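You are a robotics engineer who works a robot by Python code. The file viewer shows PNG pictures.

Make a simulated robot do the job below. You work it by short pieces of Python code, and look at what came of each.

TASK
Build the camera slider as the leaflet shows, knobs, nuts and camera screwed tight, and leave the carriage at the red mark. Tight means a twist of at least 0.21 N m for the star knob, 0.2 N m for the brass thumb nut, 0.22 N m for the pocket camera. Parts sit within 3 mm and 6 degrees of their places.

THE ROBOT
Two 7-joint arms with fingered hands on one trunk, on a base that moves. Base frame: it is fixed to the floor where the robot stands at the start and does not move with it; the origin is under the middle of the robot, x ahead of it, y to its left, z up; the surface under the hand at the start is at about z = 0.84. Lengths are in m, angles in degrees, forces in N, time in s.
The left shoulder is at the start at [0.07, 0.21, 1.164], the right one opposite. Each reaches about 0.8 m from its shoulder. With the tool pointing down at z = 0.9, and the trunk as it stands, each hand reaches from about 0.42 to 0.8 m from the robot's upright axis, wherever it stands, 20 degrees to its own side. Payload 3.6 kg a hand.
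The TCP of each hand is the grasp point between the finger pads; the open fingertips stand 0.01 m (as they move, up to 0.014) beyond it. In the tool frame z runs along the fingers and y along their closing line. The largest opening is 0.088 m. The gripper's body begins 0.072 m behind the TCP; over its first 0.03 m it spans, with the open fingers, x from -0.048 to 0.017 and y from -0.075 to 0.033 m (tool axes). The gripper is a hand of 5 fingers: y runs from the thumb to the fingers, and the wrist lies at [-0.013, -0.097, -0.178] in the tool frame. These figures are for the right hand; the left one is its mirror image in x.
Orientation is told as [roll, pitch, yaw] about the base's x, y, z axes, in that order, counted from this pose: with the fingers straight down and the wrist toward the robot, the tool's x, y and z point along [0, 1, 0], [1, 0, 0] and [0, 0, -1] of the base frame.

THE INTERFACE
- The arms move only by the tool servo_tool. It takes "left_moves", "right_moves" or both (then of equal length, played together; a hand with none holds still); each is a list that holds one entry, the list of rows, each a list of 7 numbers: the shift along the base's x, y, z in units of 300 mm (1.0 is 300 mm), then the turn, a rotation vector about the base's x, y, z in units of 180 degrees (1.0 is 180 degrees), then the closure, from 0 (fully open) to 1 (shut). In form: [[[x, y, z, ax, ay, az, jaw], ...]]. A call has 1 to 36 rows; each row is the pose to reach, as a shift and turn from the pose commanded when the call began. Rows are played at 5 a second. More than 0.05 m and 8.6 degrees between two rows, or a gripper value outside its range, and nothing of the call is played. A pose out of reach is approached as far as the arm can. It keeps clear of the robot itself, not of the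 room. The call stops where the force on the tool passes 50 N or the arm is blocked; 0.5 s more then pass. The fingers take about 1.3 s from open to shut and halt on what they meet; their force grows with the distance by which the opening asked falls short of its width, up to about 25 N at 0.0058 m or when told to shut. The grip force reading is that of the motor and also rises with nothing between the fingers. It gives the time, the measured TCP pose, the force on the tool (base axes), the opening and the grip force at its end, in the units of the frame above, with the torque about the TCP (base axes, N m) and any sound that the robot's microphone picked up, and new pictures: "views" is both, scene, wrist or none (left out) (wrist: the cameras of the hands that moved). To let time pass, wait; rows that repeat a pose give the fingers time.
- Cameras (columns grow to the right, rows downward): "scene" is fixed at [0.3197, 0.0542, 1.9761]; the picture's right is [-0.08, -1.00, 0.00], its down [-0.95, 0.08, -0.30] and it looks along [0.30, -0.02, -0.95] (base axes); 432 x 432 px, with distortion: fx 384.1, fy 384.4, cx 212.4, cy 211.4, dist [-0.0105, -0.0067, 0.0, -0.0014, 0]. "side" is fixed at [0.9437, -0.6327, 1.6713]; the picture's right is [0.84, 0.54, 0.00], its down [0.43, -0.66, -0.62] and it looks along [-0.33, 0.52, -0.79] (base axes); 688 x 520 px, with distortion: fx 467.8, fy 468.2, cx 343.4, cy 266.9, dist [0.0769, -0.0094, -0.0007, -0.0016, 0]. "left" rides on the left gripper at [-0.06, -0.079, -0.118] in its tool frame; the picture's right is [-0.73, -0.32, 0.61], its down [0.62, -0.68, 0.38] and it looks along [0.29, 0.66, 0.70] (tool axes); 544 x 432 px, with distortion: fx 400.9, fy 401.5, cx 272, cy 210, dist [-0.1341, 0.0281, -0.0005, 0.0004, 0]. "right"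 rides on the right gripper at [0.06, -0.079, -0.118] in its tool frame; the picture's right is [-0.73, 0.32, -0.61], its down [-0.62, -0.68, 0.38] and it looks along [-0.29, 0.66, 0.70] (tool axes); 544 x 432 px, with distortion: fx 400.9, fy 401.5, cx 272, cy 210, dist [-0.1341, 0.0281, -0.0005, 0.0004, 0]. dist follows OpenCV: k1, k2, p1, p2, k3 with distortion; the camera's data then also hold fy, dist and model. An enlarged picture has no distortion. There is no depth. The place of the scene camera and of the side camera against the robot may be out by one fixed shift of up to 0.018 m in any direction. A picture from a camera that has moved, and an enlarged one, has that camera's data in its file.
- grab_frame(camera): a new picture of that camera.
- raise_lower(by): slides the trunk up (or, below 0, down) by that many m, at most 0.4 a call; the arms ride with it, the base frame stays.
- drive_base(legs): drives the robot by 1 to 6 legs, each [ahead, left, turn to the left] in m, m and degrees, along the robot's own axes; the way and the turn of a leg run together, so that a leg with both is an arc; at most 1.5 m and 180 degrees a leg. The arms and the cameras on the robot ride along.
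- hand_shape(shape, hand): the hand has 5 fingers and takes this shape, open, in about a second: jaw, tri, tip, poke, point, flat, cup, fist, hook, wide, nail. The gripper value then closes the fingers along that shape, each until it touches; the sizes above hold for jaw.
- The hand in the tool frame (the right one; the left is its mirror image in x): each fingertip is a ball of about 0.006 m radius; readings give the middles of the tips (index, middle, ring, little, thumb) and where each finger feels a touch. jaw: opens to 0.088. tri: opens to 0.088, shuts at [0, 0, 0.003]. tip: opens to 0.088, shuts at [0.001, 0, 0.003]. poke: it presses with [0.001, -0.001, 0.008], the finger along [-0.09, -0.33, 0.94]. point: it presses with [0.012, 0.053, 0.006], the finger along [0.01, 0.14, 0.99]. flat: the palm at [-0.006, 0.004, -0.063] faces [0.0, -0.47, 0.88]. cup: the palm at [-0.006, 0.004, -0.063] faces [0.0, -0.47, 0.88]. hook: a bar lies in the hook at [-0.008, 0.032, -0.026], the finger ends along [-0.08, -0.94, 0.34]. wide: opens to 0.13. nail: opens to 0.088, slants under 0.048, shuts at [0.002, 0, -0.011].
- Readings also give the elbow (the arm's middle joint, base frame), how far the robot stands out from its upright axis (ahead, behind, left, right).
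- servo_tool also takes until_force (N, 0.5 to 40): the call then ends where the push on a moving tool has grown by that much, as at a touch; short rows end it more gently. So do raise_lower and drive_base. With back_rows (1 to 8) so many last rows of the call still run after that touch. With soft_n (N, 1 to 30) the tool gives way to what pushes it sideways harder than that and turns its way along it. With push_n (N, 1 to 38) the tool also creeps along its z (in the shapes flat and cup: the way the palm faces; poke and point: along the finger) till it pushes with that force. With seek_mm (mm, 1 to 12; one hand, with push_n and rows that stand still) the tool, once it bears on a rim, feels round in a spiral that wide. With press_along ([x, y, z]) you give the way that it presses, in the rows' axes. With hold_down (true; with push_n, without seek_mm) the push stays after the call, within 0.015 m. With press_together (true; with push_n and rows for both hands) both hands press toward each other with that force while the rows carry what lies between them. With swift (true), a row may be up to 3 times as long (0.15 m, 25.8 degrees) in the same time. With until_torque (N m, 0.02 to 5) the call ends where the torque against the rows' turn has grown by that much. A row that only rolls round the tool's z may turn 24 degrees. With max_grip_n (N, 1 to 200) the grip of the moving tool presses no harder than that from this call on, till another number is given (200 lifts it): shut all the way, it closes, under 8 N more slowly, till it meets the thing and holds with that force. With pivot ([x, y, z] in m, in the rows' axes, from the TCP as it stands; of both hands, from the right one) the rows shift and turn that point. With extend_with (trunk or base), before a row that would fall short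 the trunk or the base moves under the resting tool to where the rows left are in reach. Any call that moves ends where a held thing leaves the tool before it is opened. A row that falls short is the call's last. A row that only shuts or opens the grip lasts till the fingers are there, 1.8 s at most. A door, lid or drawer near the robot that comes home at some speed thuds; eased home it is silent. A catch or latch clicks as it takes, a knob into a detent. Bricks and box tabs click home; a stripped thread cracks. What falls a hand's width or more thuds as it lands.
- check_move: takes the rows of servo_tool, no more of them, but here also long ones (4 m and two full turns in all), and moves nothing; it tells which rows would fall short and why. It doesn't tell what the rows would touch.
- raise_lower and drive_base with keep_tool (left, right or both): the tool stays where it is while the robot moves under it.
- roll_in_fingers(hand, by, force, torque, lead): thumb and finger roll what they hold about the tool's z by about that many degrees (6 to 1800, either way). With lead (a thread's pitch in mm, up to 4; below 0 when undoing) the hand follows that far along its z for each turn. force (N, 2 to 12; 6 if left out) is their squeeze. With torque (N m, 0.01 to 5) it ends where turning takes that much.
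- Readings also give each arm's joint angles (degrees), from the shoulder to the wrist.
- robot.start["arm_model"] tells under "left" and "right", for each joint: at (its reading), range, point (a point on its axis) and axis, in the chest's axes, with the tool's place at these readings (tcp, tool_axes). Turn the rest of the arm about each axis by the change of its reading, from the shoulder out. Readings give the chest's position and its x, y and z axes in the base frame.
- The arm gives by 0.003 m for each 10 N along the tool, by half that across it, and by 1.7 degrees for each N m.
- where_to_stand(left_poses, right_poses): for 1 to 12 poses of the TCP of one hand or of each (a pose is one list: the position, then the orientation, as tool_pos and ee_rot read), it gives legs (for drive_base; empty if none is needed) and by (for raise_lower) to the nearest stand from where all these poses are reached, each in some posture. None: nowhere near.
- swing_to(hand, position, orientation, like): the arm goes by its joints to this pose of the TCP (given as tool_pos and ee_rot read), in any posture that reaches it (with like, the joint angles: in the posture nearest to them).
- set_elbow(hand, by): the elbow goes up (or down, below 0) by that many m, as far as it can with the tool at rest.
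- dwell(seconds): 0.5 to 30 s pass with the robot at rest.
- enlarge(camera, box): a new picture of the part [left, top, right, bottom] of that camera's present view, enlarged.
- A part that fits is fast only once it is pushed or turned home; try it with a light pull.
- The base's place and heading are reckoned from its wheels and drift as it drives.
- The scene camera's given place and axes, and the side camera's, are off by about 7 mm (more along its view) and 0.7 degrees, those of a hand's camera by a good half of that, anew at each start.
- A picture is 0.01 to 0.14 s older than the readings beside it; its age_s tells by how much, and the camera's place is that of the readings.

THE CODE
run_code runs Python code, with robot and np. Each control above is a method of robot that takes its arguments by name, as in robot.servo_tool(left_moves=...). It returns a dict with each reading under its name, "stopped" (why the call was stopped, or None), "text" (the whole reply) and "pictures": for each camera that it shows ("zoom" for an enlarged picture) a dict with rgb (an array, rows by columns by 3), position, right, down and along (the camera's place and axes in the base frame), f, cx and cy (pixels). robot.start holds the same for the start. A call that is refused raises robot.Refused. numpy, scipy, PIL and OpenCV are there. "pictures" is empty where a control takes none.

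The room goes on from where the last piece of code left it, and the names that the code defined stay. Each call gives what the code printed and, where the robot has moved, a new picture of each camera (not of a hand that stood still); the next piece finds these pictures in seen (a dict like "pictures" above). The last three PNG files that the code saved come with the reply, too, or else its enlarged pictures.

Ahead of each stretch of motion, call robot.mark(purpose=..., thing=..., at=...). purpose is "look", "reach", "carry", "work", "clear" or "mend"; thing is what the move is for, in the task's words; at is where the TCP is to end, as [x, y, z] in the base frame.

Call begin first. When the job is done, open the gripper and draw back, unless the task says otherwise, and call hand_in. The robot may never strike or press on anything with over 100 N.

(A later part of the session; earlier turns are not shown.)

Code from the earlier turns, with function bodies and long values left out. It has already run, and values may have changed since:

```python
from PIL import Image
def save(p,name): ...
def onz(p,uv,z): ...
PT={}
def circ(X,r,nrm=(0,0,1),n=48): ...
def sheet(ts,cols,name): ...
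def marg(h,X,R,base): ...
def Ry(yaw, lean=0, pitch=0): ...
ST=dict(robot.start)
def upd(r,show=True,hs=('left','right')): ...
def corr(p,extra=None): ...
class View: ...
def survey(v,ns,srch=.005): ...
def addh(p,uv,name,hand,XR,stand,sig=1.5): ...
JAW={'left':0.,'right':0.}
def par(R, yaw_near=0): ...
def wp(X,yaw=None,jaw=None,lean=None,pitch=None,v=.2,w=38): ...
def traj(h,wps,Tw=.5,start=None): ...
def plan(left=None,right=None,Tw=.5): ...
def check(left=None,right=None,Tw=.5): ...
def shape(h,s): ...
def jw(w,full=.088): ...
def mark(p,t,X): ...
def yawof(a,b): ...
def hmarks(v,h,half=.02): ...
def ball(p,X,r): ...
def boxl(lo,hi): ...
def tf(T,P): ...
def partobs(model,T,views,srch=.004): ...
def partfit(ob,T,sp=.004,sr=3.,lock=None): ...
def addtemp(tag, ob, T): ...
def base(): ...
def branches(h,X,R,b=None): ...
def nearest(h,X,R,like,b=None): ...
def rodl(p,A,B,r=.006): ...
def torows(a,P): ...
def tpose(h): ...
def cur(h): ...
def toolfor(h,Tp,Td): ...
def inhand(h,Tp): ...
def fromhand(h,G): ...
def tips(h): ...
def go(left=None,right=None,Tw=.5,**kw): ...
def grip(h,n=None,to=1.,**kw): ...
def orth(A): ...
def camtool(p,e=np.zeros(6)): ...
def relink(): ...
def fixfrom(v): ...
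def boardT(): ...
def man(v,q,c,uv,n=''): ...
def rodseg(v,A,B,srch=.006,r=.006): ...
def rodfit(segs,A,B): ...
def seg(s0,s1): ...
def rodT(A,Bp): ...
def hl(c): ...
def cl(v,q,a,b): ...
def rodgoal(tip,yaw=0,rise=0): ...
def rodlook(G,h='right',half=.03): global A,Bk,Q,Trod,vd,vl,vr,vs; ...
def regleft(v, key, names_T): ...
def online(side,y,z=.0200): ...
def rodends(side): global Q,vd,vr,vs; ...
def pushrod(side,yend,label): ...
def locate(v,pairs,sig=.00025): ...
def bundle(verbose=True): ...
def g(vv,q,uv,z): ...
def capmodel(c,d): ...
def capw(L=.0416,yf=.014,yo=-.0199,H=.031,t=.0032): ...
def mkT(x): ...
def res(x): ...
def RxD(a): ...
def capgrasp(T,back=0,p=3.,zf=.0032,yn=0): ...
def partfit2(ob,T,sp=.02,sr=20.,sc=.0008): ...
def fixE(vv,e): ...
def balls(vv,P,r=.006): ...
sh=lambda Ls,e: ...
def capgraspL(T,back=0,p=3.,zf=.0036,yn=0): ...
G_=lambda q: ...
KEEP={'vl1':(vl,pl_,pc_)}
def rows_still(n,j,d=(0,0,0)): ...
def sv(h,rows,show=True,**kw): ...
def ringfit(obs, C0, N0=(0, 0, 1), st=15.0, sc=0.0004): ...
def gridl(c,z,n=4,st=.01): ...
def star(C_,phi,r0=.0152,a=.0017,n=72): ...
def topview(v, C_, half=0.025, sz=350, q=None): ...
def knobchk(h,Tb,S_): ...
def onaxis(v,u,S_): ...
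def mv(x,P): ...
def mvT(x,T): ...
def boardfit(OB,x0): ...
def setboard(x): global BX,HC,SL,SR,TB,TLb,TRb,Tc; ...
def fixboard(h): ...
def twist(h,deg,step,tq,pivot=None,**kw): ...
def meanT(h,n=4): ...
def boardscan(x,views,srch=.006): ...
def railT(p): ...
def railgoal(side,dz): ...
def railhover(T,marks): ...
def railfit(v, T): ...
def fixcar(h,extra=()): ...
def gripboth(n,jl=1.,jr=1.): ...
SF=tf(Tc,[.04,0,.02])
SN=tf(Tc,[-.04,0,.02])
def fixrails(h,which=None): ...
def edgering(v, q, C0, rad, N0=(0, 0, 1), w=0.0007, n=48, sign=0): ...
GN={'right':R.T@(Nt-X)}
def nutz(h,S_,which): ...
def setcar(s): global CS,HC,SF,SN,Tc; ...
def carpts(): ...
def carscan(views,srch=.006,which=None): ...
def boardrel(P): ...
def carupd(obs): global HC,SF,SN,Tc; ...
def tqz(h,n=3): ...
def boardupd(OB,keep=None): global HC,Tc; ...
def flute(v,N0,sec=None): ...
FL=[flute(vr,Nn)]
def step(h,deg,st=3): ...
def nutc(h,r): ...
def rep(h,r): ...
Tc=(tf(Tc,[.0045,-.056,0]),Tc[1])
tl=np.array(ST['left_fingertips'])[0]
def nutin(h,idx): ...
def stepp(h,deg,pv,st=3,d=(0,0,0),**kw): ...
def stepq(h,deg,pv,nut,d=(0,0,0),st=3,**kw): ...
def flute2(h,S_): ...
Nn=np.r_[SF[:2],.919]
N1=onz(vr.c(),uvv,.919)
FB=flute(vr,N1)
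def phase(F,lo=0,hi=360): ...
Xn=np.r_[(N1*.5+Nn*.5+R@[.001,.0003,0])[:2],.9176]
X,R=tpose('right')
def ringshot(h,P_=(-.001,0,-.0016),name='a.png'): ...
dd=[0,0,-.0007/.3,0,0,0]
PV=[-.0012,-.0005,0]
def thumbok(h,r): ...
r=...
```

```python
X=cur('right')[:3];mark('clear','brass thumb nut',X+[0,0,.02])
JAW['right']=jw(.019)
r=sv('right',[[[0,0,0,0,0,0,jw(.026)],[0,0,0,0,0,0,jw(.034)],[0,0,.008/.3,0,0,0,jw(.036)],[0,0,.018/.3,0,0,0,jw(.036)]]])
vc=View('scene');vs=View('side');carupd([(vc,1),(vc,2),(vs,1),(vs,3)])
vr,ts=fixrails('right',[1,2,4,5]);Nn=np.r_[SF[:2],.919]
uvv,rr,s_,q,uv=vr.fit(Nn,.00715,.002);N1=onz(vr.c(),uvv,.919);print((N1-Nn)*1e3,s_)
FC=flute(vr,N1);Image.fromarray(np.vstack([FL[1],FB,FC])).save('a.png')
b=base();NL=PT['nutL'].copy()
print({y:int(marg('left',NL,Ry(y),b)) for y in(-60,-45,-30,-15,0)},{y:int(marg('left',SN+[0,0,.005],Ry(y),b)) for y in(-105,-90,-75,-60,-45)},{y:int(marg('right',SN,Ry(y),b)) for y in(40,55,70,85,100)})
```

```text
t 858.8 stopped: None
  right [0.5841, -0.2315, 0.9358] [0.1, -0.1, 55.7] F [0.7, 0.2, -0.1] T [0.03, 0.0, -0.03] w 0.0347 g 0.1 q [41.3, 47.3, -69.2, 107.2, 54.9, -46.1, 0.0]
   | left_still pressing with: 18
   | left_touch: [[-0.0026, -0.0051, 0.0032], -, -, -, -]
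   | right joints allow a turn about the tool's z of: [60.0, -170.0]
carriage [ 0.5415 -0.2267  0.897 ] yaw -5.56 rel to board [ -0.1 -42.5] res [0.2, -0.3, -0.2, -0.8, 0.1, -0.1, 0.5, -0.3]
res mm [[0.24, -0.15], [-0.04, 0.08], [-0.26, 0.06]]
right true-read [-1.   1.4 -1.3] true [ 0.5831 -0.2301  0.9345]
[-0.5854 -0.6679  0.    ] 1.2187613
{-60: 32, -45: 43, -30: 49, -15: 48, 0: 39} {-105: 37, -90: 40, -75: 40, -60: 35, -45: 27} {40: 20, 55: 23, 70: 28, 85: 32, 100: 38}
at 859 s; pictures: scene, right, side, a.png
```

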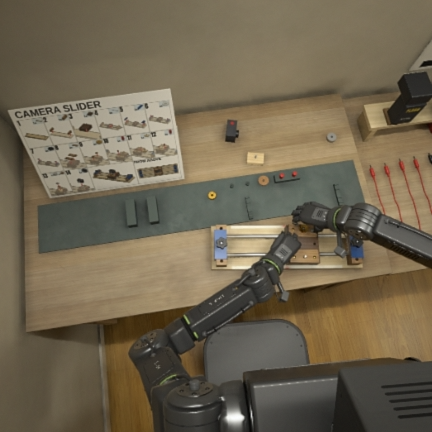

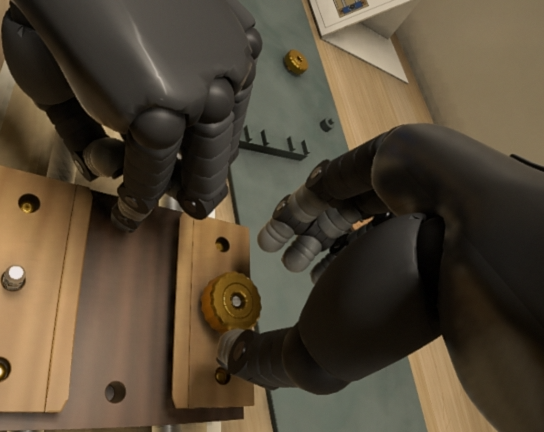

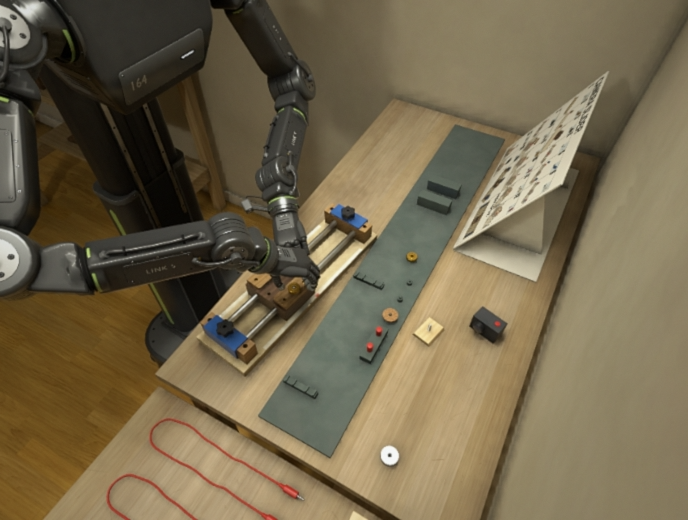

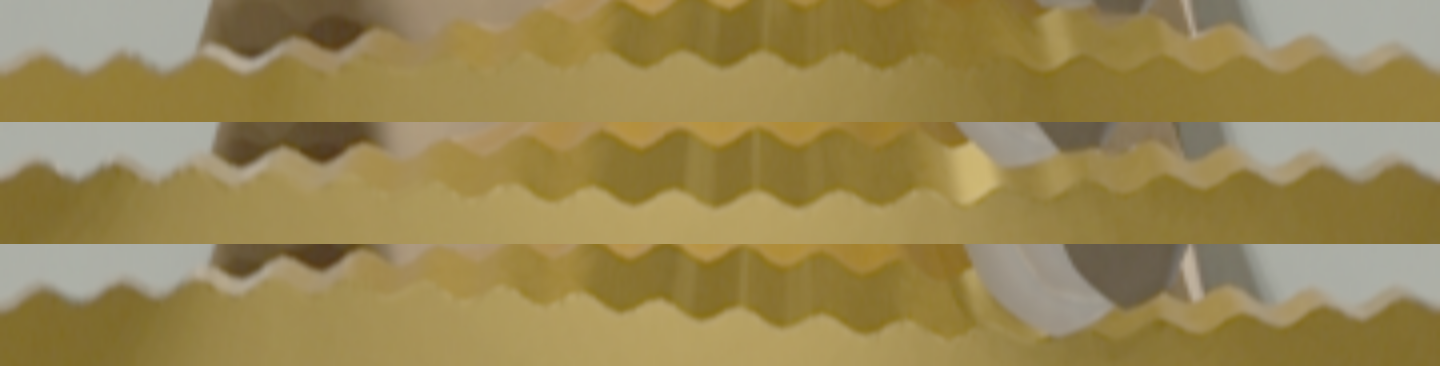

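```python
mark('reach','second brass thumb nut',np.r_[NL[:2],.8565])
X=cur('left')[:3];XR=cur('right')[:3]
WL=[wp(X+[-.001,.002,.006],v=.012),wp(X+[0,.01,.04],v=.1),wp([.62,-.08,.96],yaw=-42,lean=0,pitch=-12)]
WR=[wp(XR+[0,0,.005],v=.01),wp([.53,-.36,.985],yaw=80,lean=0,pitch=0,v=.15)]
c=check(left=WL,right=WR)
r=go(left=WL,right=WR)
shape('left','tip')
WL=[wp(np.r_[NL[:2],.915],yaw=-35,pitch=0,jaw=jw(.04)),wp(np.r_[NL[:2],.876],v=.08)]
c=check(left=WL);r=go(left=WL)
vl=View('left');out,ts=survey(vl,['nutL'],.003);locate(vl,[('nutL',out['nutL'])])
save(vl.look(NL,.025,600,lines=[circ(NL,.00715),circ(NL,.012)]),'a.png');a=tips('left')[[0,4]]-NL;print((a*1e3).round(1),a.mean(0)*1e3)
```

```text
11 rows: every row is in reach
left fingertips at the last pose, as now bent (base frame): [[0.616, -0.077, 0.951], [0.618, -0.064, 0.992], [0.623, -0.052, 0.998], [0.628, -0.043, 1.003], [0.61, -0.075, 0.987]]
right fingertips at the last pose, as now bent (base frame): [[0.529, -0.338, 0.983], [0.543, -0.34, 0.983], [0.557, -0.342, 0.986], [0.569, -0.342, 0.996], [0.526, -0.385, 0.983]]
t 862.3 stopped: None
  left [0.6204, -0.0789, 0.9511] [0.0, -11.7, -42.1] F [-0.6, -0.7, -0.2] T [0.0, 0.0, 0.05] w 0.0 g 0.0 q [37.9, 39.6, -67.1, 107.2, 29.3, -42.7, 27.4]
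  right [0.5298, -0.362, 0.9848] [-0.2, 0.0, 79.9] F [-0.4, -0.8, 0.3] T [0.0, -0.01, -0.02] w 0.0347 g 0.2 q [42.3, 71.5, -65.7, 112.1, 98.6, -49.7, -54.3]
   | left joints allow a turn about the tool's z of: [200.0, -50.0]
   | right joints allow a turn about the tool's z of: [90.0, -160.0]
left tip 0.0783 [[0.0004, 0.0493, 0.0024], [0.0082, -0.0029, -0.0395], [0.021, -0.0059, -0.0472], [0.0304, -0.0087, -0.0522], [-0.0003, -0.048, 0.002]]
9 rows: every row is in reach
left fingertips at the last pose, as now bent (base frame): [[0.765, -0.011, 0.876], [0.727, 0.026, 0.918], [0.732, 0.038, 0.925], [0.737, 0.047, 0.93], [0.684, 0.046, 0.876]]
t 865.6 stopped: None
  left [0.7238, 0.0173, 0.8773] [0.2, 0.1, -35.0] F [0.7, -0.3, -0.5] T [0.01, 0.01, -0.02] w 0.0401 g 0.0 q [49.3, 32.4, -72.8, 69.4, 58.1, -35.8, 2.8]
   | left joints allow a turn about the tool's z of: [50.0, -80.0]
res mm [[0.03, 0.01]]
left true-read [0.7 0.8 0.7] true [0.7245 0.0181 0.878 ]
[[ 21.4 -13.5  16.7]
 [-22.7  17.6  17.9]] [-0.6385  2.0555 17.2911]
at 866 s; pictures: scene, right, left, side, a.png
```

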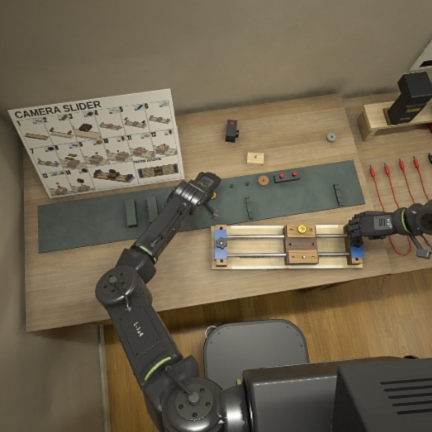

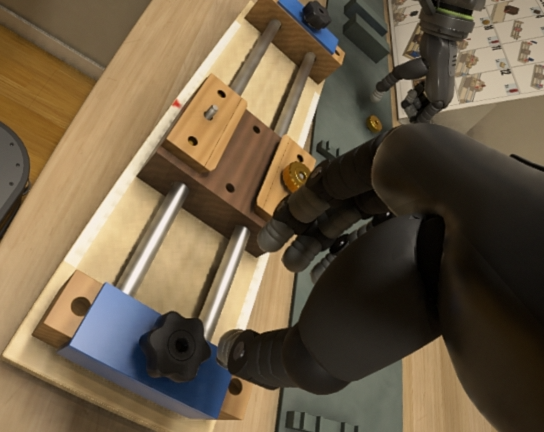

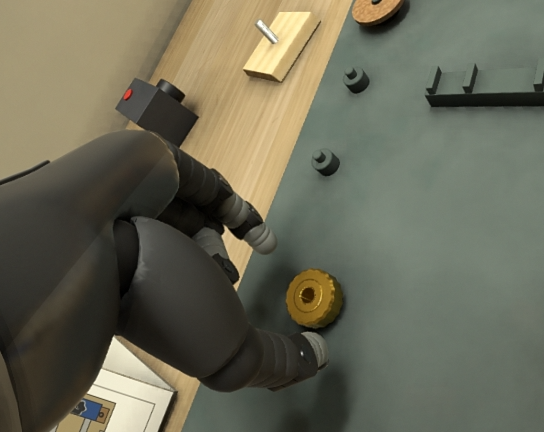

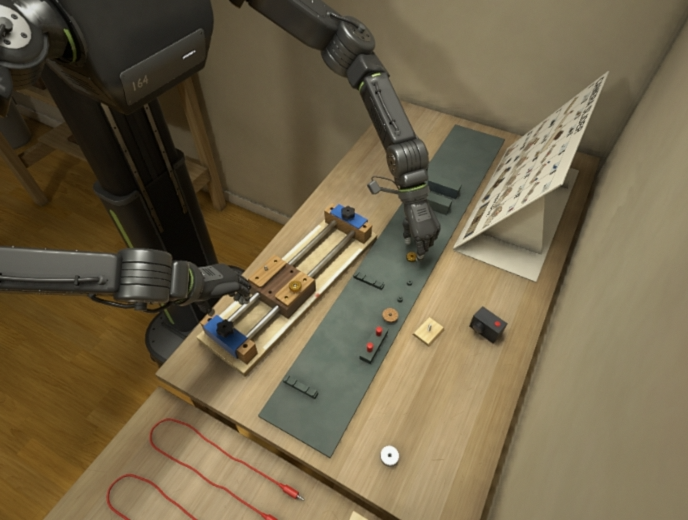

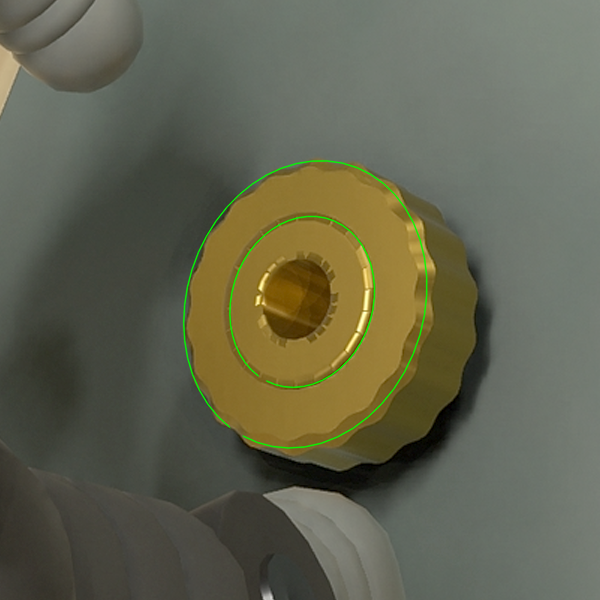

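```python
qp=vl.look([.841,-.133,.853],.04,900);qc=vl.look([.935,-.064,.862],.045,700);KEEP['vl2']=(vl,qp,qc);save(qp,'p.png')
vc=View('scene');vs=View('side');carupd([(vc,0),(vc,1),(vs,0),(vs,1),(vc,2),(vc,3)])
r=go(left=[wp(np.r_[NL[:2],.8565],jaw=jw(.034),v=.05)])
vl=View('left');out,ts=survey(vl,['nutL'],.003);locate(vl,[('nutL',out['nutL'])]);a=tips('left')[[0,4]]-NL;print((a*1e3).round(1),a.mean(0)*1e3)
e=np.clip(np.r_[-a.mean(0)[:2],-.0042-a.mean(0)[2]],-.0025,.0025);dd=list(e/.3)+[0,0,0]
r=robot.servo_tool(left_moves=[[dd+[JAW['left']],dd+[1.]]],views='none',max_grip_n=7);JAW['left']=1.;upd(r,True,('left',));print(r['left_fingertips'])
if r['left_grip_width']>.015:
    mark('carry','second brass thumb nut',SN+[0,0,.004])
    X=cur('left')[:3]
    WL=[wp(X+[0,0,.03],v=.1),wp([.64,-.08,.96],yaw=-60),wp(SN+[0,0,.036],yaw=-85,v=.15),wp(SN+[0,0,.019],v=.05)]
    c=check(left=WL)
    if 'every row' in c['text']: r=go(left=WL);print(r['left_fingertips'])
```

```text
carriage [ 0.5406 -0.222   0.897 ] yaw -4.59 rel to board [ -1.4 -37.9] res [-1.4, 4.7, -0.4, 4.6, -1.4, 4.9, -0.3, 4.7, -2.2, 5.3, 0.2, 4.7]
t 866.8 stopped: None
  left [0.7257, 0.0159, 0.8561] [0.2, 0.1, -35.0] F [0.1, -0.1, 1.6] T [-0.01, 0.0, 0.0] w 0.0343 g 0.0 q [48.0, 30.0, -73.1, 64.7, 59.1, -33.1, 0.0]
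   | left_touch: [[-0.0034, 0.0255, 0.0095], -, -, -, -]
   | left joints allow a turn about the tool's z of: [0.0, -80.0]
res mm [[0.08, 0.08]]
left true-read [-3.1  1.5 -2.2] true [0.7226 0.0174 0.8539]
[[ 16.6 -11.7  -8.3]
 [-21.6  14.5  -6.3]] [-2.4843  1.3698 -7.3185]
t 868.5 stopped: None
  left [0.726, 0.0145, 0.8571] [0.2, 0.1, -35.0] F [-0.1, -0.4, -0.6] T [0.01, 0.0, -0.01] w 0.0172 g 6.9 q [48.3, 29.7, -73.0, 64.3, 59.3, -33.3, -0.2]
   | left_touch: [[-0.0009, 0.01, 0.0028], -, -, -, [-0.0005, -0.0146, 0.0044]]
   | left joints allow a turn about the tool's z of: [0.0, -110.0]
[[-0.0008, 0.0133, 0.004], [0.0066, -0.003, -0.0458], [0.0214, -0.0057, -0.0516], [0.0295, -0.0066, -0.0558], [-0.0003, -0.0178, 0.0032]]
16 rows: every row is in reach
left fingertips at the last pose, as now bent (base frame): [[0.502, -0.232, 0.934], [0.509, -0.216, 0.984], [0.522, -0.212, 0.99], [0.531, -0.211, 0.995], [0.5, -0.201, 0.935]]
t 872.1 stopped: None
  left [0.5017, -0.2185, 0.9368] [0.1, 0.3, -84.8] F [-0.2, 0.4, -1.0] T [0.01, -0.02, 0.0] w 0.0165 g 7.1 q [51.3, 19.9, -85.9, 101.6, 55.0, -51.2, -4.5]
   | left_touch: [[0.0002, 0.011, 0.0044], -, -, -, [-0.0001, -0.0134, 0.0031]]
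   | left joints allow a turn about the tool's z of: [110.0, -50.0]
[[0.0005, 0.0138, 0.0042], [0.0072, -0.0024, -0.0491], [0.021, -0.0033, -0.0556], [0.031, -0.0054, -0.0591], [-0.0008, -0.0173, 0.0037]]
at 872 s; pictures: scene, left, side, p.png
```

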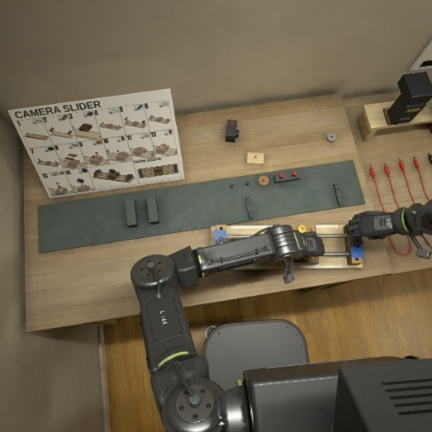

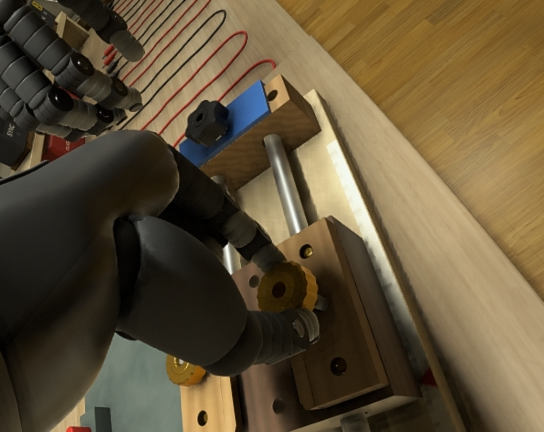

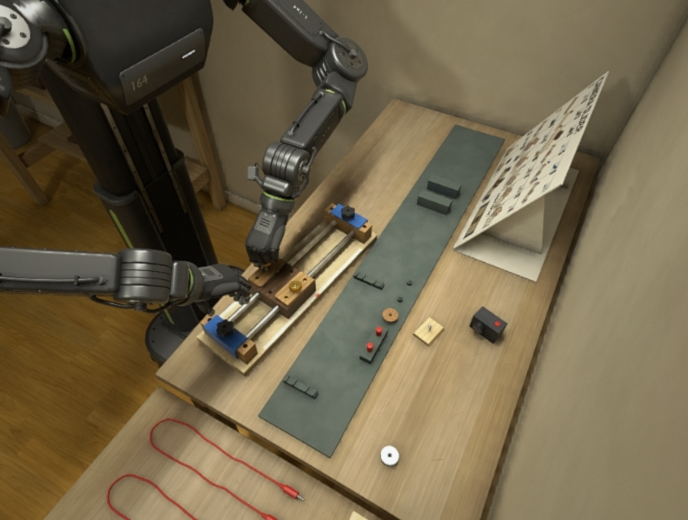

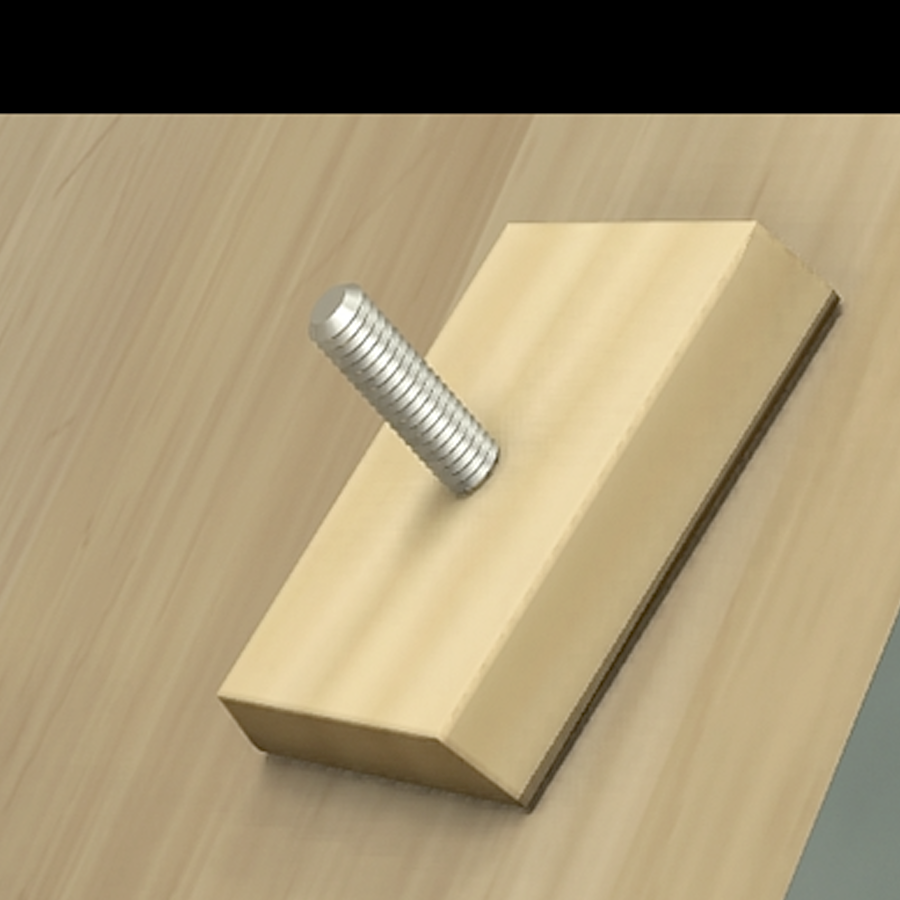

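```python
vl,ts=fixrails('left',[0,1,2,4,5]);sheet(ts,6,'c.png')
X,R=tpose('left');N0=X+R@[0,-.002,-.0005];vs=View('side');vr=View('right')
ql=vl.look(N0,.016,600);qs=vs.look(N0-[0,0,.006],.022,600);qr=vr.look(N0-[0,0,.006],.022,600)
sheet([(255*(q['clean']/255.)**.55).astype(np.uint8) for q in(ql,qs)],2,'a.png');Image.fromarray((255*(qr['clean']/255.)**.6).astype(np.uint8)).save('b.png')
```

```text
res mm [[0.04, 0.41], [0.03, 0.43], [0.04, -0.14], [-0.11, -0.22], [0.04, -0.37]]
left true-read [-0.4 -0.2  0.8] true [ 0.5013 -0.2187  0.9376]
at 872 s; pictures: c.png, a.png, b.png
```

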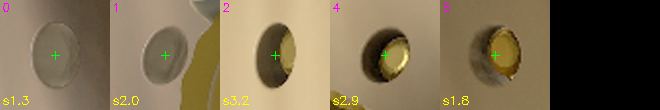

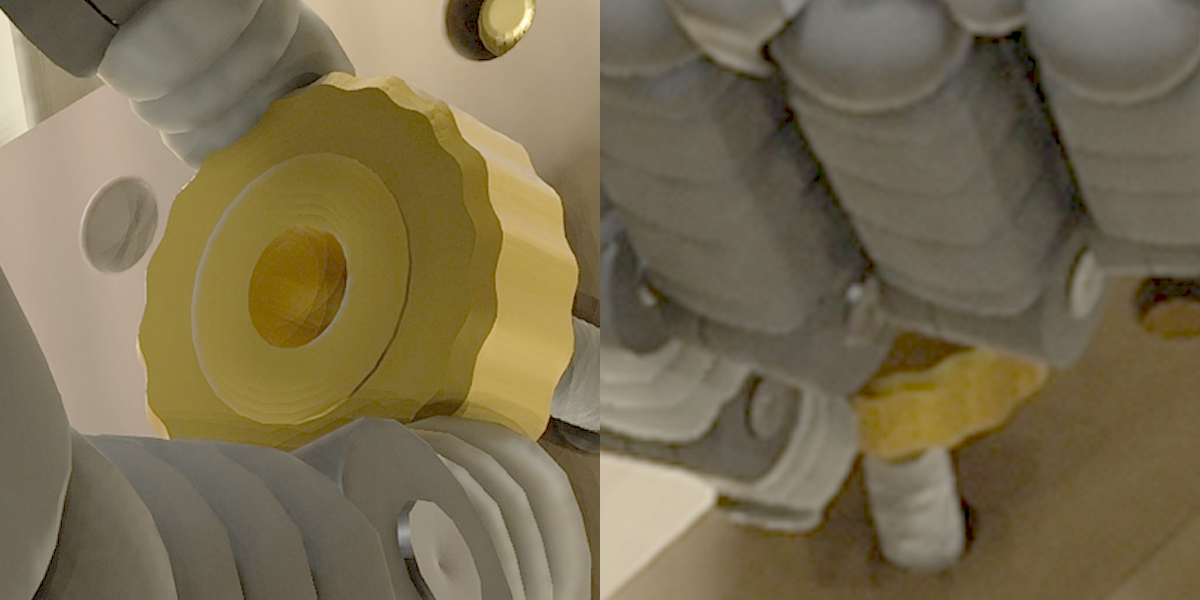

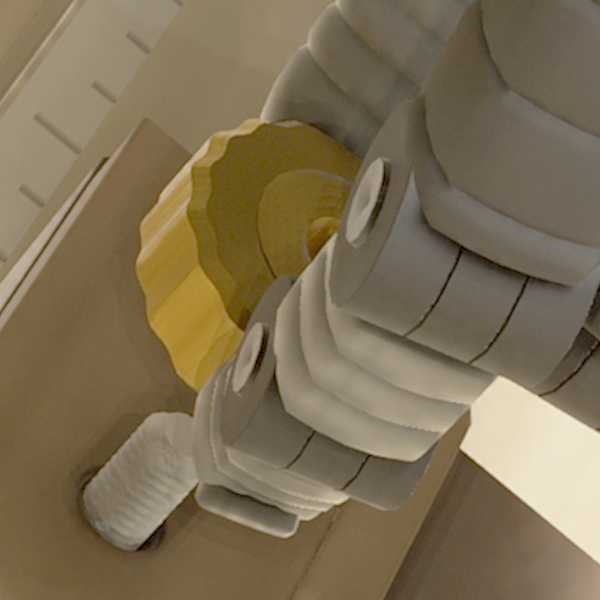

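```python
vr2,ts=fixrails('right',[0,1,2,3,5]);sheet(ts,6,'c.png');vr.key=vr2.key
rl=[(316,153),(372,172),(405,230),(409,285),(385,355),(340,408),(285,424),(225,405),(196,350),(192,305),(210,232),(262,174)]
rr_=[(305,169),(275,178),(258,208),(263,250),(277,276),(350,180)]
for rad in(.007,.0071): 
    ringfit([(vl,ql,rad,0,rl)],N0,sc=.00001);C_,N_,e=ringfit([(vl,ql,rad,0,rl),(vr,qr,rad,0,rr_)],N0,sc=.00001)
print(SN,R.T@(C_-X))
```

```text
res mm [[0.11, 0.13], [-0.05, -0.02], [-0.33, -0.15], [-0.13, 3.15], [0.93, -2.04]]
right true-read [-0.4  0.6 -0.4] true [ 0.5292 -0.3614  0.9855]
ring [ 0.4984 -0.2146  0.9428] tilt deg [-0.4  0.3] rms 0.06 cam [ 0. -0. -0.]
ring [ 0.5006 -0.2171  0.9388] tilt deg [ 1.  -4.6] rms 0.19 cam [ 0.  0. -0.]
ring [ 0.4992 -0.2154  0.9414] tilt deg [-0.3  0.5] rms 0.06 cam [ 0. -0. -0.]
ring [ 0.5006 -0.2171  0.9387] tilt deg [ 1.1 -3.1] rms 0.15 cam [ 0.  0. -0.]
[ 0.5007 -0.2189  0.917 ] [-0.0005 -0.0016 -0.0011]
at 872 s; pictures: c.png
```

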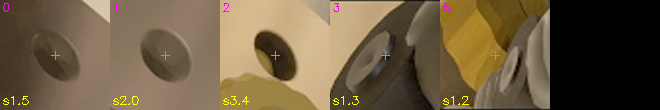

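```python
Nt=np.array([.5006,-.2170,.9387]);X,R=tpose('left');GN['left']=R.T@(Nt-X)
d=np.r_[SN[:2]-Nt[:2],0]
r=go(left=[wp(X+d+[0,0,-.006],v=.02),wp(X+d+[0,0,-.0205],v=.015)],until_force=3)
vl,ts=fixrails('left',[0,1,2,4,5]);X,R=tpose('left');N0=X+R@GN['left'];print('nut top',N0,(N0-np.r_[SN[:2],.9192])*1e3)
vr=View('right');vr.key=vr2.key
sheet([G_(v.look(N0,.022,600,lines=[circ(N0,.0072)])).astype(np.uint8) for v in(vl,vr)],2,'a.png')
```

```text
t 874.3 stopped: stopped in row 9 (left hand): the force on the tool changed by as much as was asked; the commanded pose now lies on the row's line, as far along as the tool got
  left [0.5003, -0.2222, 0.9219] [0.1, 0.2, -84.7] F [-0.1, -0.5, 1.4] T [-0.03, -0.01, 0.0] w 0.0167 g 7.3 q [49.9, 19.1, -86.5, 99.1, 54.3, -49.4, -5.8]
   | left_touch: [[-0.0002, 0.0097, 0.0036], -, -, -, [-0.0006, -0.0131, 0.0035]]
   | left joints allow a turn about the tool's z of: [110.0, -60.0]
   | stopped in row 9 (left hand): the force on the tool changed by as much as was asked; the commanded pose now lies on the row's line, as far along as the tool got
res mm [[0.01, 0.47], [-0.08, 0.6], [0.09, -0.21], [-0.07, -0.19], [0.09, -0.4]]
left true-read [ 0.4  1.1 -0.2] true [ 0.5007 -0.2211  0.9217]
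nut top [ 0.5    -0.2194  0.9228] [-0.7645 -0.572   3.5959]
at 874 s; pictures: scene, left, side, a.png
```

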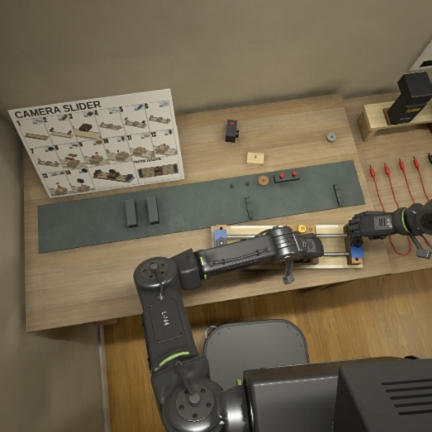

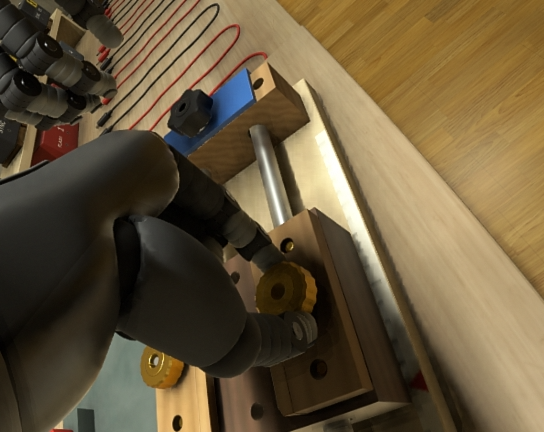

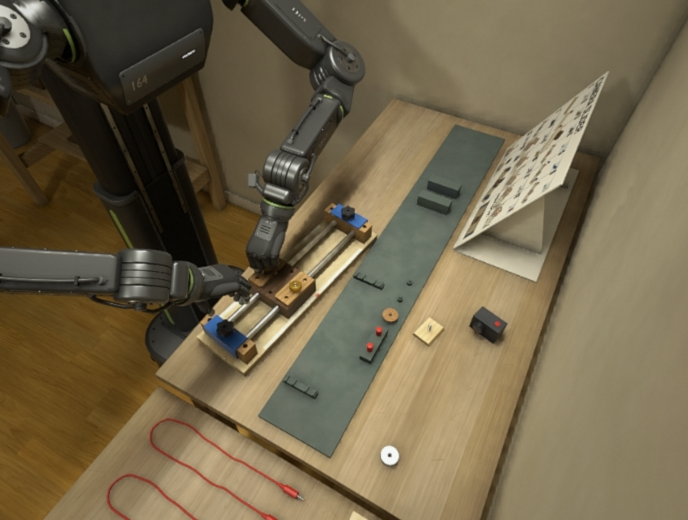

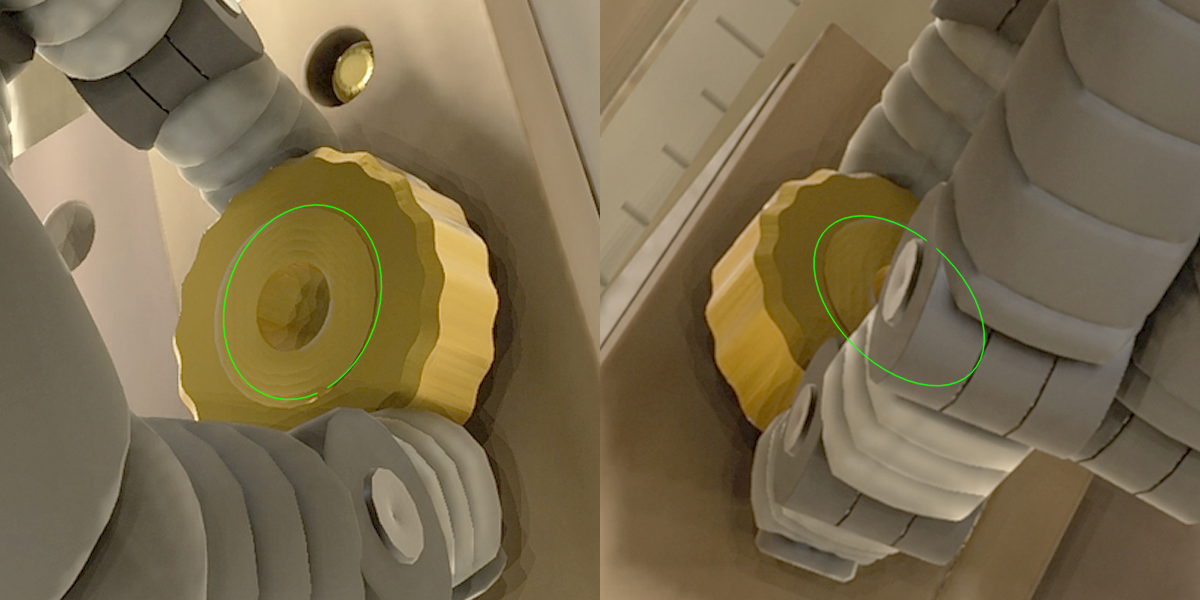

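```python
mark('work','second brass thumb nut',SN)
r=robot.roll_in_fingers(hand='left',by=1200,lead=1.0,torque=.06,force=6);upd(r,True,('left',))
vc=View('scene');vs=View('side');vr=View('right');vr.key=vr2.key;o=carscan([vs,vr],.008)
```

```text
t 931.7 stopped: the twist at the wrist rose to the torque asked for
  left [0.5014, -0.2215, 0.9192] [0.1, 0.3, -84.7] F [-0.4, -0.6, 0.4] T [-0.02, -0.01, -0.02] w 0.0235 g 0.1 q [49.7, 18.9, -86.7, 98.5, 54.3, -49.1, -6.1]
   | fingers rolled: 1077.0
   | strokes: 29
   | stopped: the twist at the wrist rose to the torque asked for
at 932 s; pictures: scene, left, side, c.png
```

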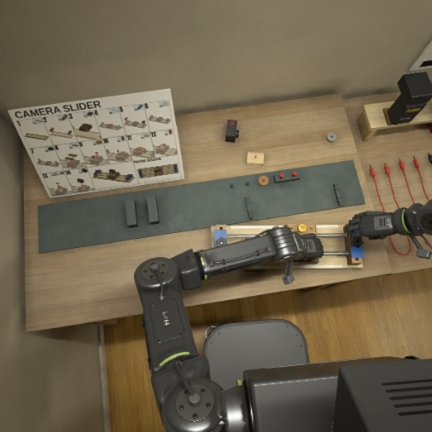

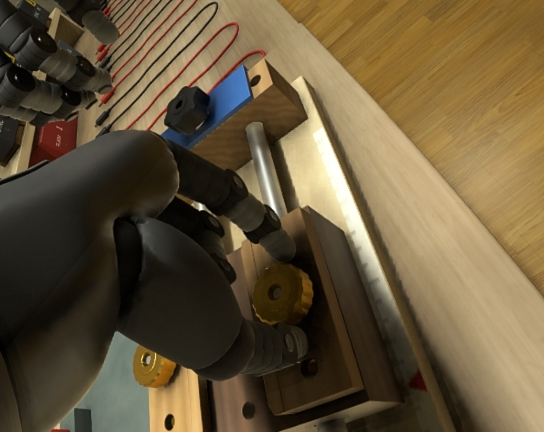

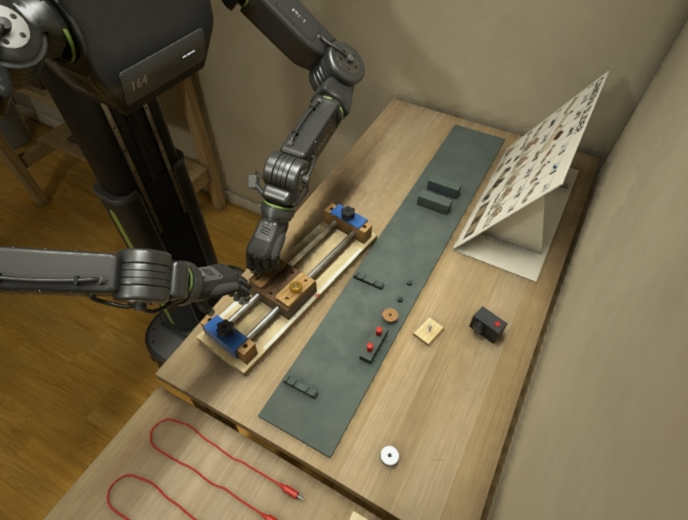

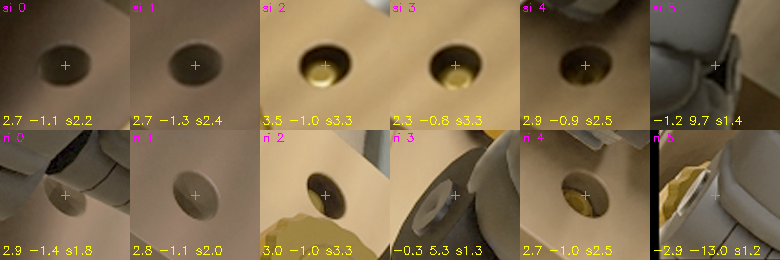

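```python
carupd([(vs,0),(vs,1),(vs,2),(vs,3)]);OB=boardscan(BX,(vs,vc),.005);boardupd(OB)
vl,ts=fixrails('left',[0,2,4]);Nn=np.r_[SN[:2],.919];uvv,rr,s_,q,uv=vl.fit(Nn,.0072,.002);print('nut z',onaxis(vl,uvv,SN),s_)
PH=onz(vs.c(),vs.fit(carpts()[2],.0035,.003)[0],.9068);print(PH,carpts()[2])
Rl=Ry(-100,-8,-26);Xh=PH+[0,0,.005]-Rl@tl
mark('reach','carriage (hold it down for the second brass thumb nut)',Xh)
JAW['left']=jw(.026);X=cur('left')[:3]
r=go(left=[wp(X+[0,0,.0005],jaw=jw(.036),v=.002),wp(X+[0,0,.025],v=.1),wp(Xh+[-.01,.02,.05],yaw=-100,lean=-8,pitch=-26)],show=False)
shape('left','poke');tl=np.array(ST['left_fingertips'])[0];Xh=PH+[0,0,.005]-Rl@tl
R=Ry(80);Xn=np.r_[(SN+R@[.001,.0003,0])[:2],.9176]
WL=[wp(Xh+[0,.002,.025],v=.06),wp(Xh+[0,0,.008],v=.04)]
WR=[wp(Xn+[0,-.04,.05],yaw=80,jaw=jw(.034),v=.15),wp(Xn+[0,0,.018],v=.08)]
c=check(left=WL,right=WR)
```

```text
carriage [ 0.5432 -0.2233  0.897 ] yaw -4.8 rel to board [  1.3 -38.9] res [2.8, -1.2, 2.5, -1.0, 2.0, -1.4, 2.9, -1.7]
board shift mm [12.8 -2.5] turn -4.51 res [-0.4, -0.0, 0.3, -0.1, 0.1, -0.0, 0.1, 0.1, -0.1, 0.0]
res mm [[-0.06, -0.02], [-0.31, -0.75], [3.26, 0.43]]
left true-read [ 1.2  0.2 -2.1] true [ 0.5026 -0.2213  0.9171]
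nut z (np.float64(0.9191348688101635), np.float64(0.0004421549460413221)) 1.1619545
[ 0.586  -0.1987  0.9068] [ 0.5854 -0.1987  0.9068]
left poke 0.0 [[-0.0009, 0.0061, 0.0039], [0.0076, -0.0028, -0.0381], [0.0209, -0.0049, -0.0407], [0.0304, -0.0075, -0.0482], [-0.0098, 0.0004, -0.0334]]
10 rows: every row is in reach
left fingertips at the last pose, as now bent (base frame): [[0.586, -0.197, 0.921], [0.604, -0.173, 0.953], [0.619, -0.173, 0.953], [0.63, -0.172, 0.957], [0.587, -0.175, 0.953]]
right fingertips at the last pose, as now bent (base frame): [[0.502, -0.196, 0.933], [0.516, -0.198, 0.933], [0.529, -0.2, 0.936], [0.542, -0.2, 0.946], [0.498, -0.243, 0.933]]
at 936 s; pictures: scene, left, side, c.png
```

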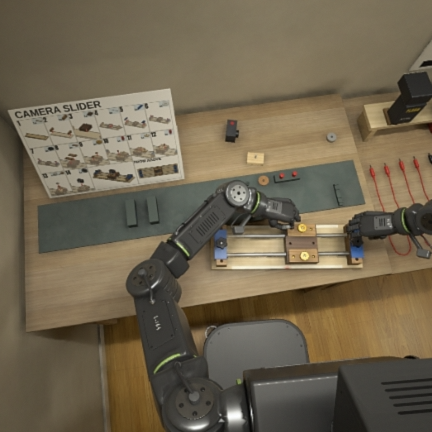

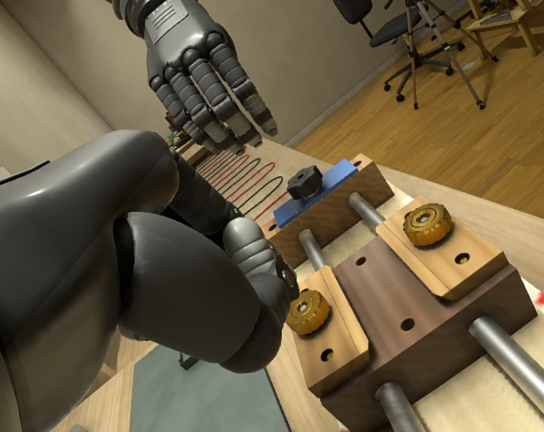

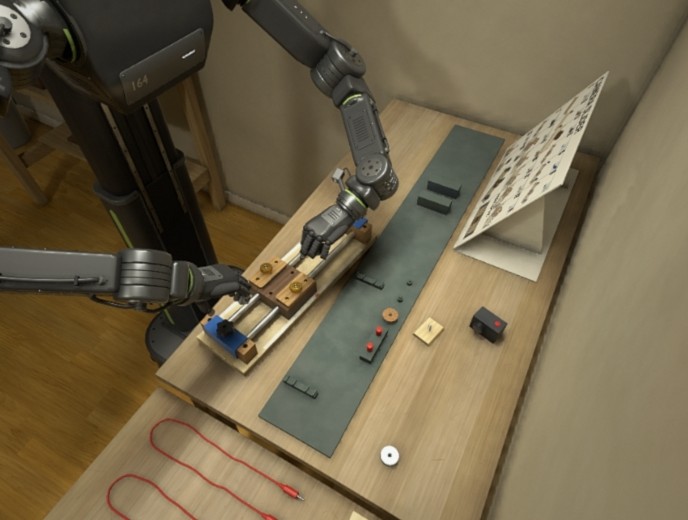

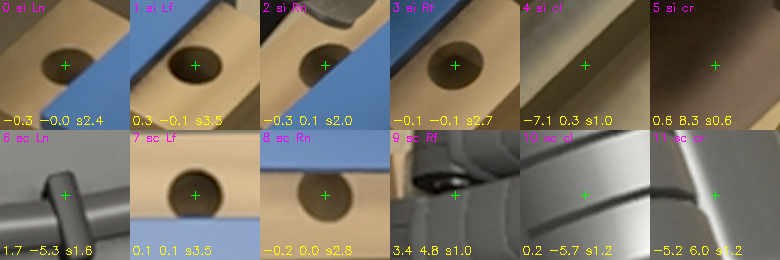

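```python
vc=View('scene');vs=View('side');carupd([(vc,1),(vc,3),(vs,0),(vs,1),(vs,2),(vs,3)])
PH=onz(vs.c(),vs.fit(carpts()[2],.0035,.003)[0],.9068);tl=np.array([-.0013,.004,.003]);Xh=PH+[0,0,.005]-Rl@tl
R=Ry(80);Xn=np.r_[(SN+R@[.001,.0003,0])[:2],.9176]
WL=[wp(Xh+[0,.002,.025],v=.06),wp(Xh+[0,0,.008],v=.04)]
WR=[wp(Xn+[0,-.04,.05],yaw=80,jaw=jw(.034),v=.15),wp(Xn+[0,0,.018],v=.08)]
r=go(left=WL,right=WR);print(r['left_fingertips'])
vr,ts=fixrails('right',[1,4,5]);vl,ts2=fixrails('left',[0,1,4]);sheet(ts+ts2,7,'c.png')
print('left tip-hole',((tips('left')[0]-PH)*1e3).round(1))
sheet([G_(v.look(Tc[0]+[0,.02,.03],.085,600)).astype(np.uint8) for v in(View('side'),View('scene'))],2,'a.png')
```

```text
carriage [ 0.543  -0.2233  0.897 ] yaw -4.48 rel to board [  1.2 -38.9] res [-0.1, 0.2, 0.5, -0.2, -0.4, 0.2, -0.0, 0.1, -1.2, 0.1, 0.2, 0.0]
t 938.2 stopped: None
  left [0.5889, -0.1925, 0.9205] [-8.3, -26.2, -100.1] F [-0.1, 0.8, 0.3] T [0.01, -0.03, -0.01] w 0.0 g 0.0 q [45.8, 13.0, -66.4, 57.6, 115.2, -62.8, -84.9]
  right [0.5015, -0.2197, 0.934] [-0.2, 0.1, 79.9] F [0.9, -0.2, 0.2] T [-0.02, 0.01, -0.01] w 0.0342 g 0.1 q [39.0, 51.6, -72.2, 116.2, 66.6, -47.5, -24.3]
   | left joints allow a turn about the tool's z of: [20.0, -40.0]
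   | right joints allow a turn about the tool's z of: [70.0, -190.0]
[[-0.002, 0.0004, 0.0038], [0.0076, -0.0032, -0.0389], [0.0208, -0.0062, -0.0466], [0.0304, -0.0067, -0.0523], [-0.0049, -0.003, -0.0351]]
res mm [[0.07, -0.25], [-0.01, 0.28], [-0.11, -0.01]]
right true-read [0.4 1.4 0.1] true [ 0.5019 -0.2183  0.9341]
res mm [[0.07, -0.18], [0.1, -0.22], [-0.11, 3.79]]
left true-read [-0.5  0.3 -0.2] true [ 0.5884 -0.1922  0.9203]
left tip-hole [-0.4  4.8 10.6]
at 938 s; pictures: scene, right, left, side, c.png, a.png
```

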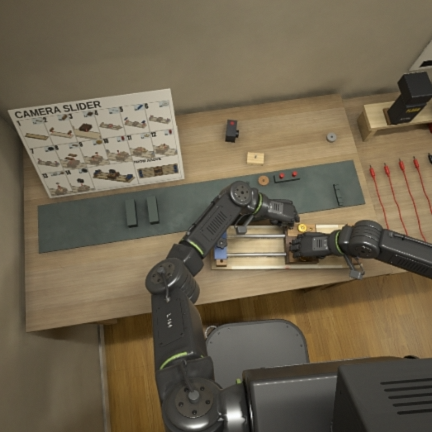

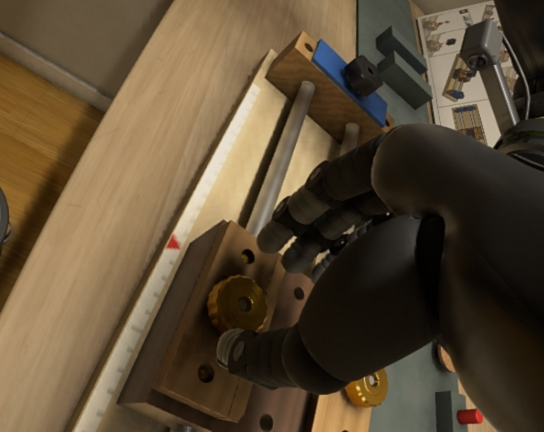

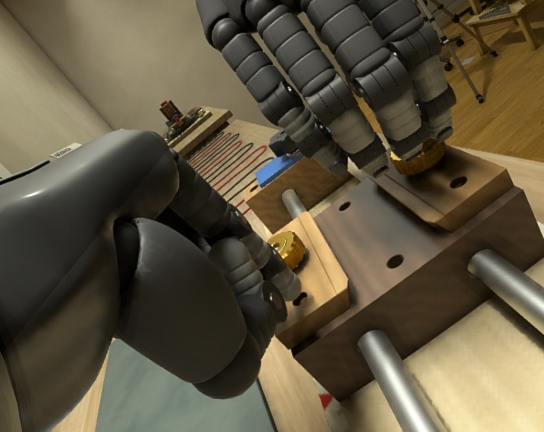

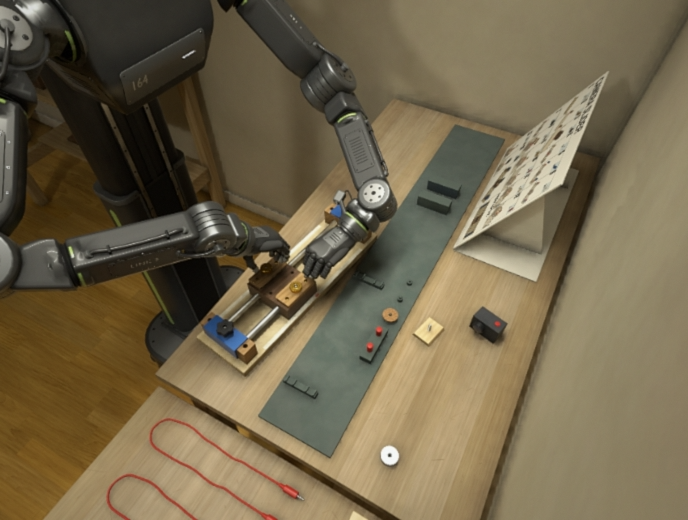

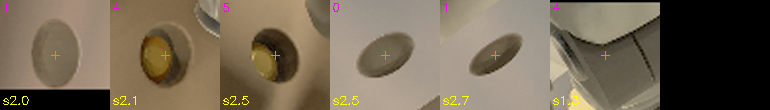

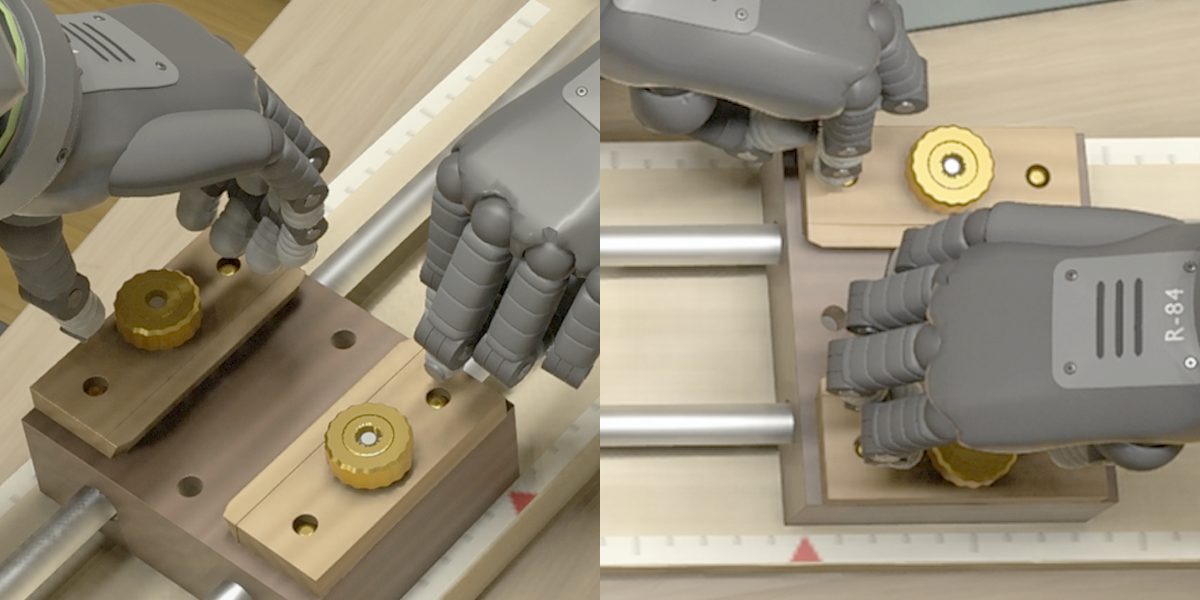

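```python
mark('work','carriage (hold it down for the second brass thumb nut)',Xh)
a=[.0004/.3,-.0045/.3]
r=sv('left',[[a+[-.001/.3,0,0,0,0.],a+[-.0035/.3,0,0,0,0.]]+[a+[-.004/.3,0,0,0,0.]]*6],push_n=16,hold_down=True,press_along=[0,0,-1]);print(r['left_fingertips'])
vc=View('scene');vs=View('side');vr=View('right');vl=View('left');o=carscan([vs,vc],.004);print(o)
Nn=np.r_[SN[:2],.919]
sheet([G_(v.look(Nn,.02,500,lines=[circ(Nn,.0072)])).astype(np.uint8) for v in(vs,vr)],2,'a.png')
```

```text
t 940.5 stopped: None
  left [0.589, -0.1953, 0.9114] [-8.3, -26.6, -100.0] F [-2.8, 2.2, 16.6] T [-0.07, 0.07, -0.05] w 0.0 g 0.0 q [45.4, 10.7, -65.6, 53.1, 115.3, -63.9, -87.6]
   | left_mean force: [-1.64, 3.16, 17.69]
   | left_still pressing with: 16
   | left_touch: [[-0.0036, 0.0027, 0.0091], -, -, -, -]
   | right_mean force: [0.03, -0.17, 0.02]
   | left joints allow a turn about the tool's z of: [20.0, -40.0]
[[-0.0018, 0.0003, 0.0032], [0.0076, -0.0032, -0.0389], [0.0208, -0.0062, -0.0466], [0.0304, -0.0067, -0.0523], [-0.0049, -0.003, -0.0351]]
[('side', 0, array([ 0.6, -0.6]), np.float32(2.5)), ('side', 1, array([ 0.4, -0.6]), np.float32(2.2)), ('side', 2, array([-1.5, -0.9]), np.float32(1.6)), ('side', 3, array([ 0.5, -0.7]), np.float32(3.2)), ('side', 4, array([ 0.3, -0. ]), np.float32(2.1)), ('side', 5, array([0.8, 0.1]), np.float32(2.6)), ('scene', 0, array([ 0.4, -0.9]), np.float32(1.6)), ('scene', 1, array([1.2, 0.1]), np.float32(0.5)), ('scene', 2, array([ 1.4, -4.5]), np.float32(1.8)), ('scene', 3, array([-0.2, -0.2]), np.float32(3.8)), ('scene', 4, array([-4.,  1.]), np.float32(1.0)), ('scene', 5, array([-2.1, -0.7]), np.float32(1.2))]
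at 940 s; pictures: scene, left, side, c.png, a.png
```

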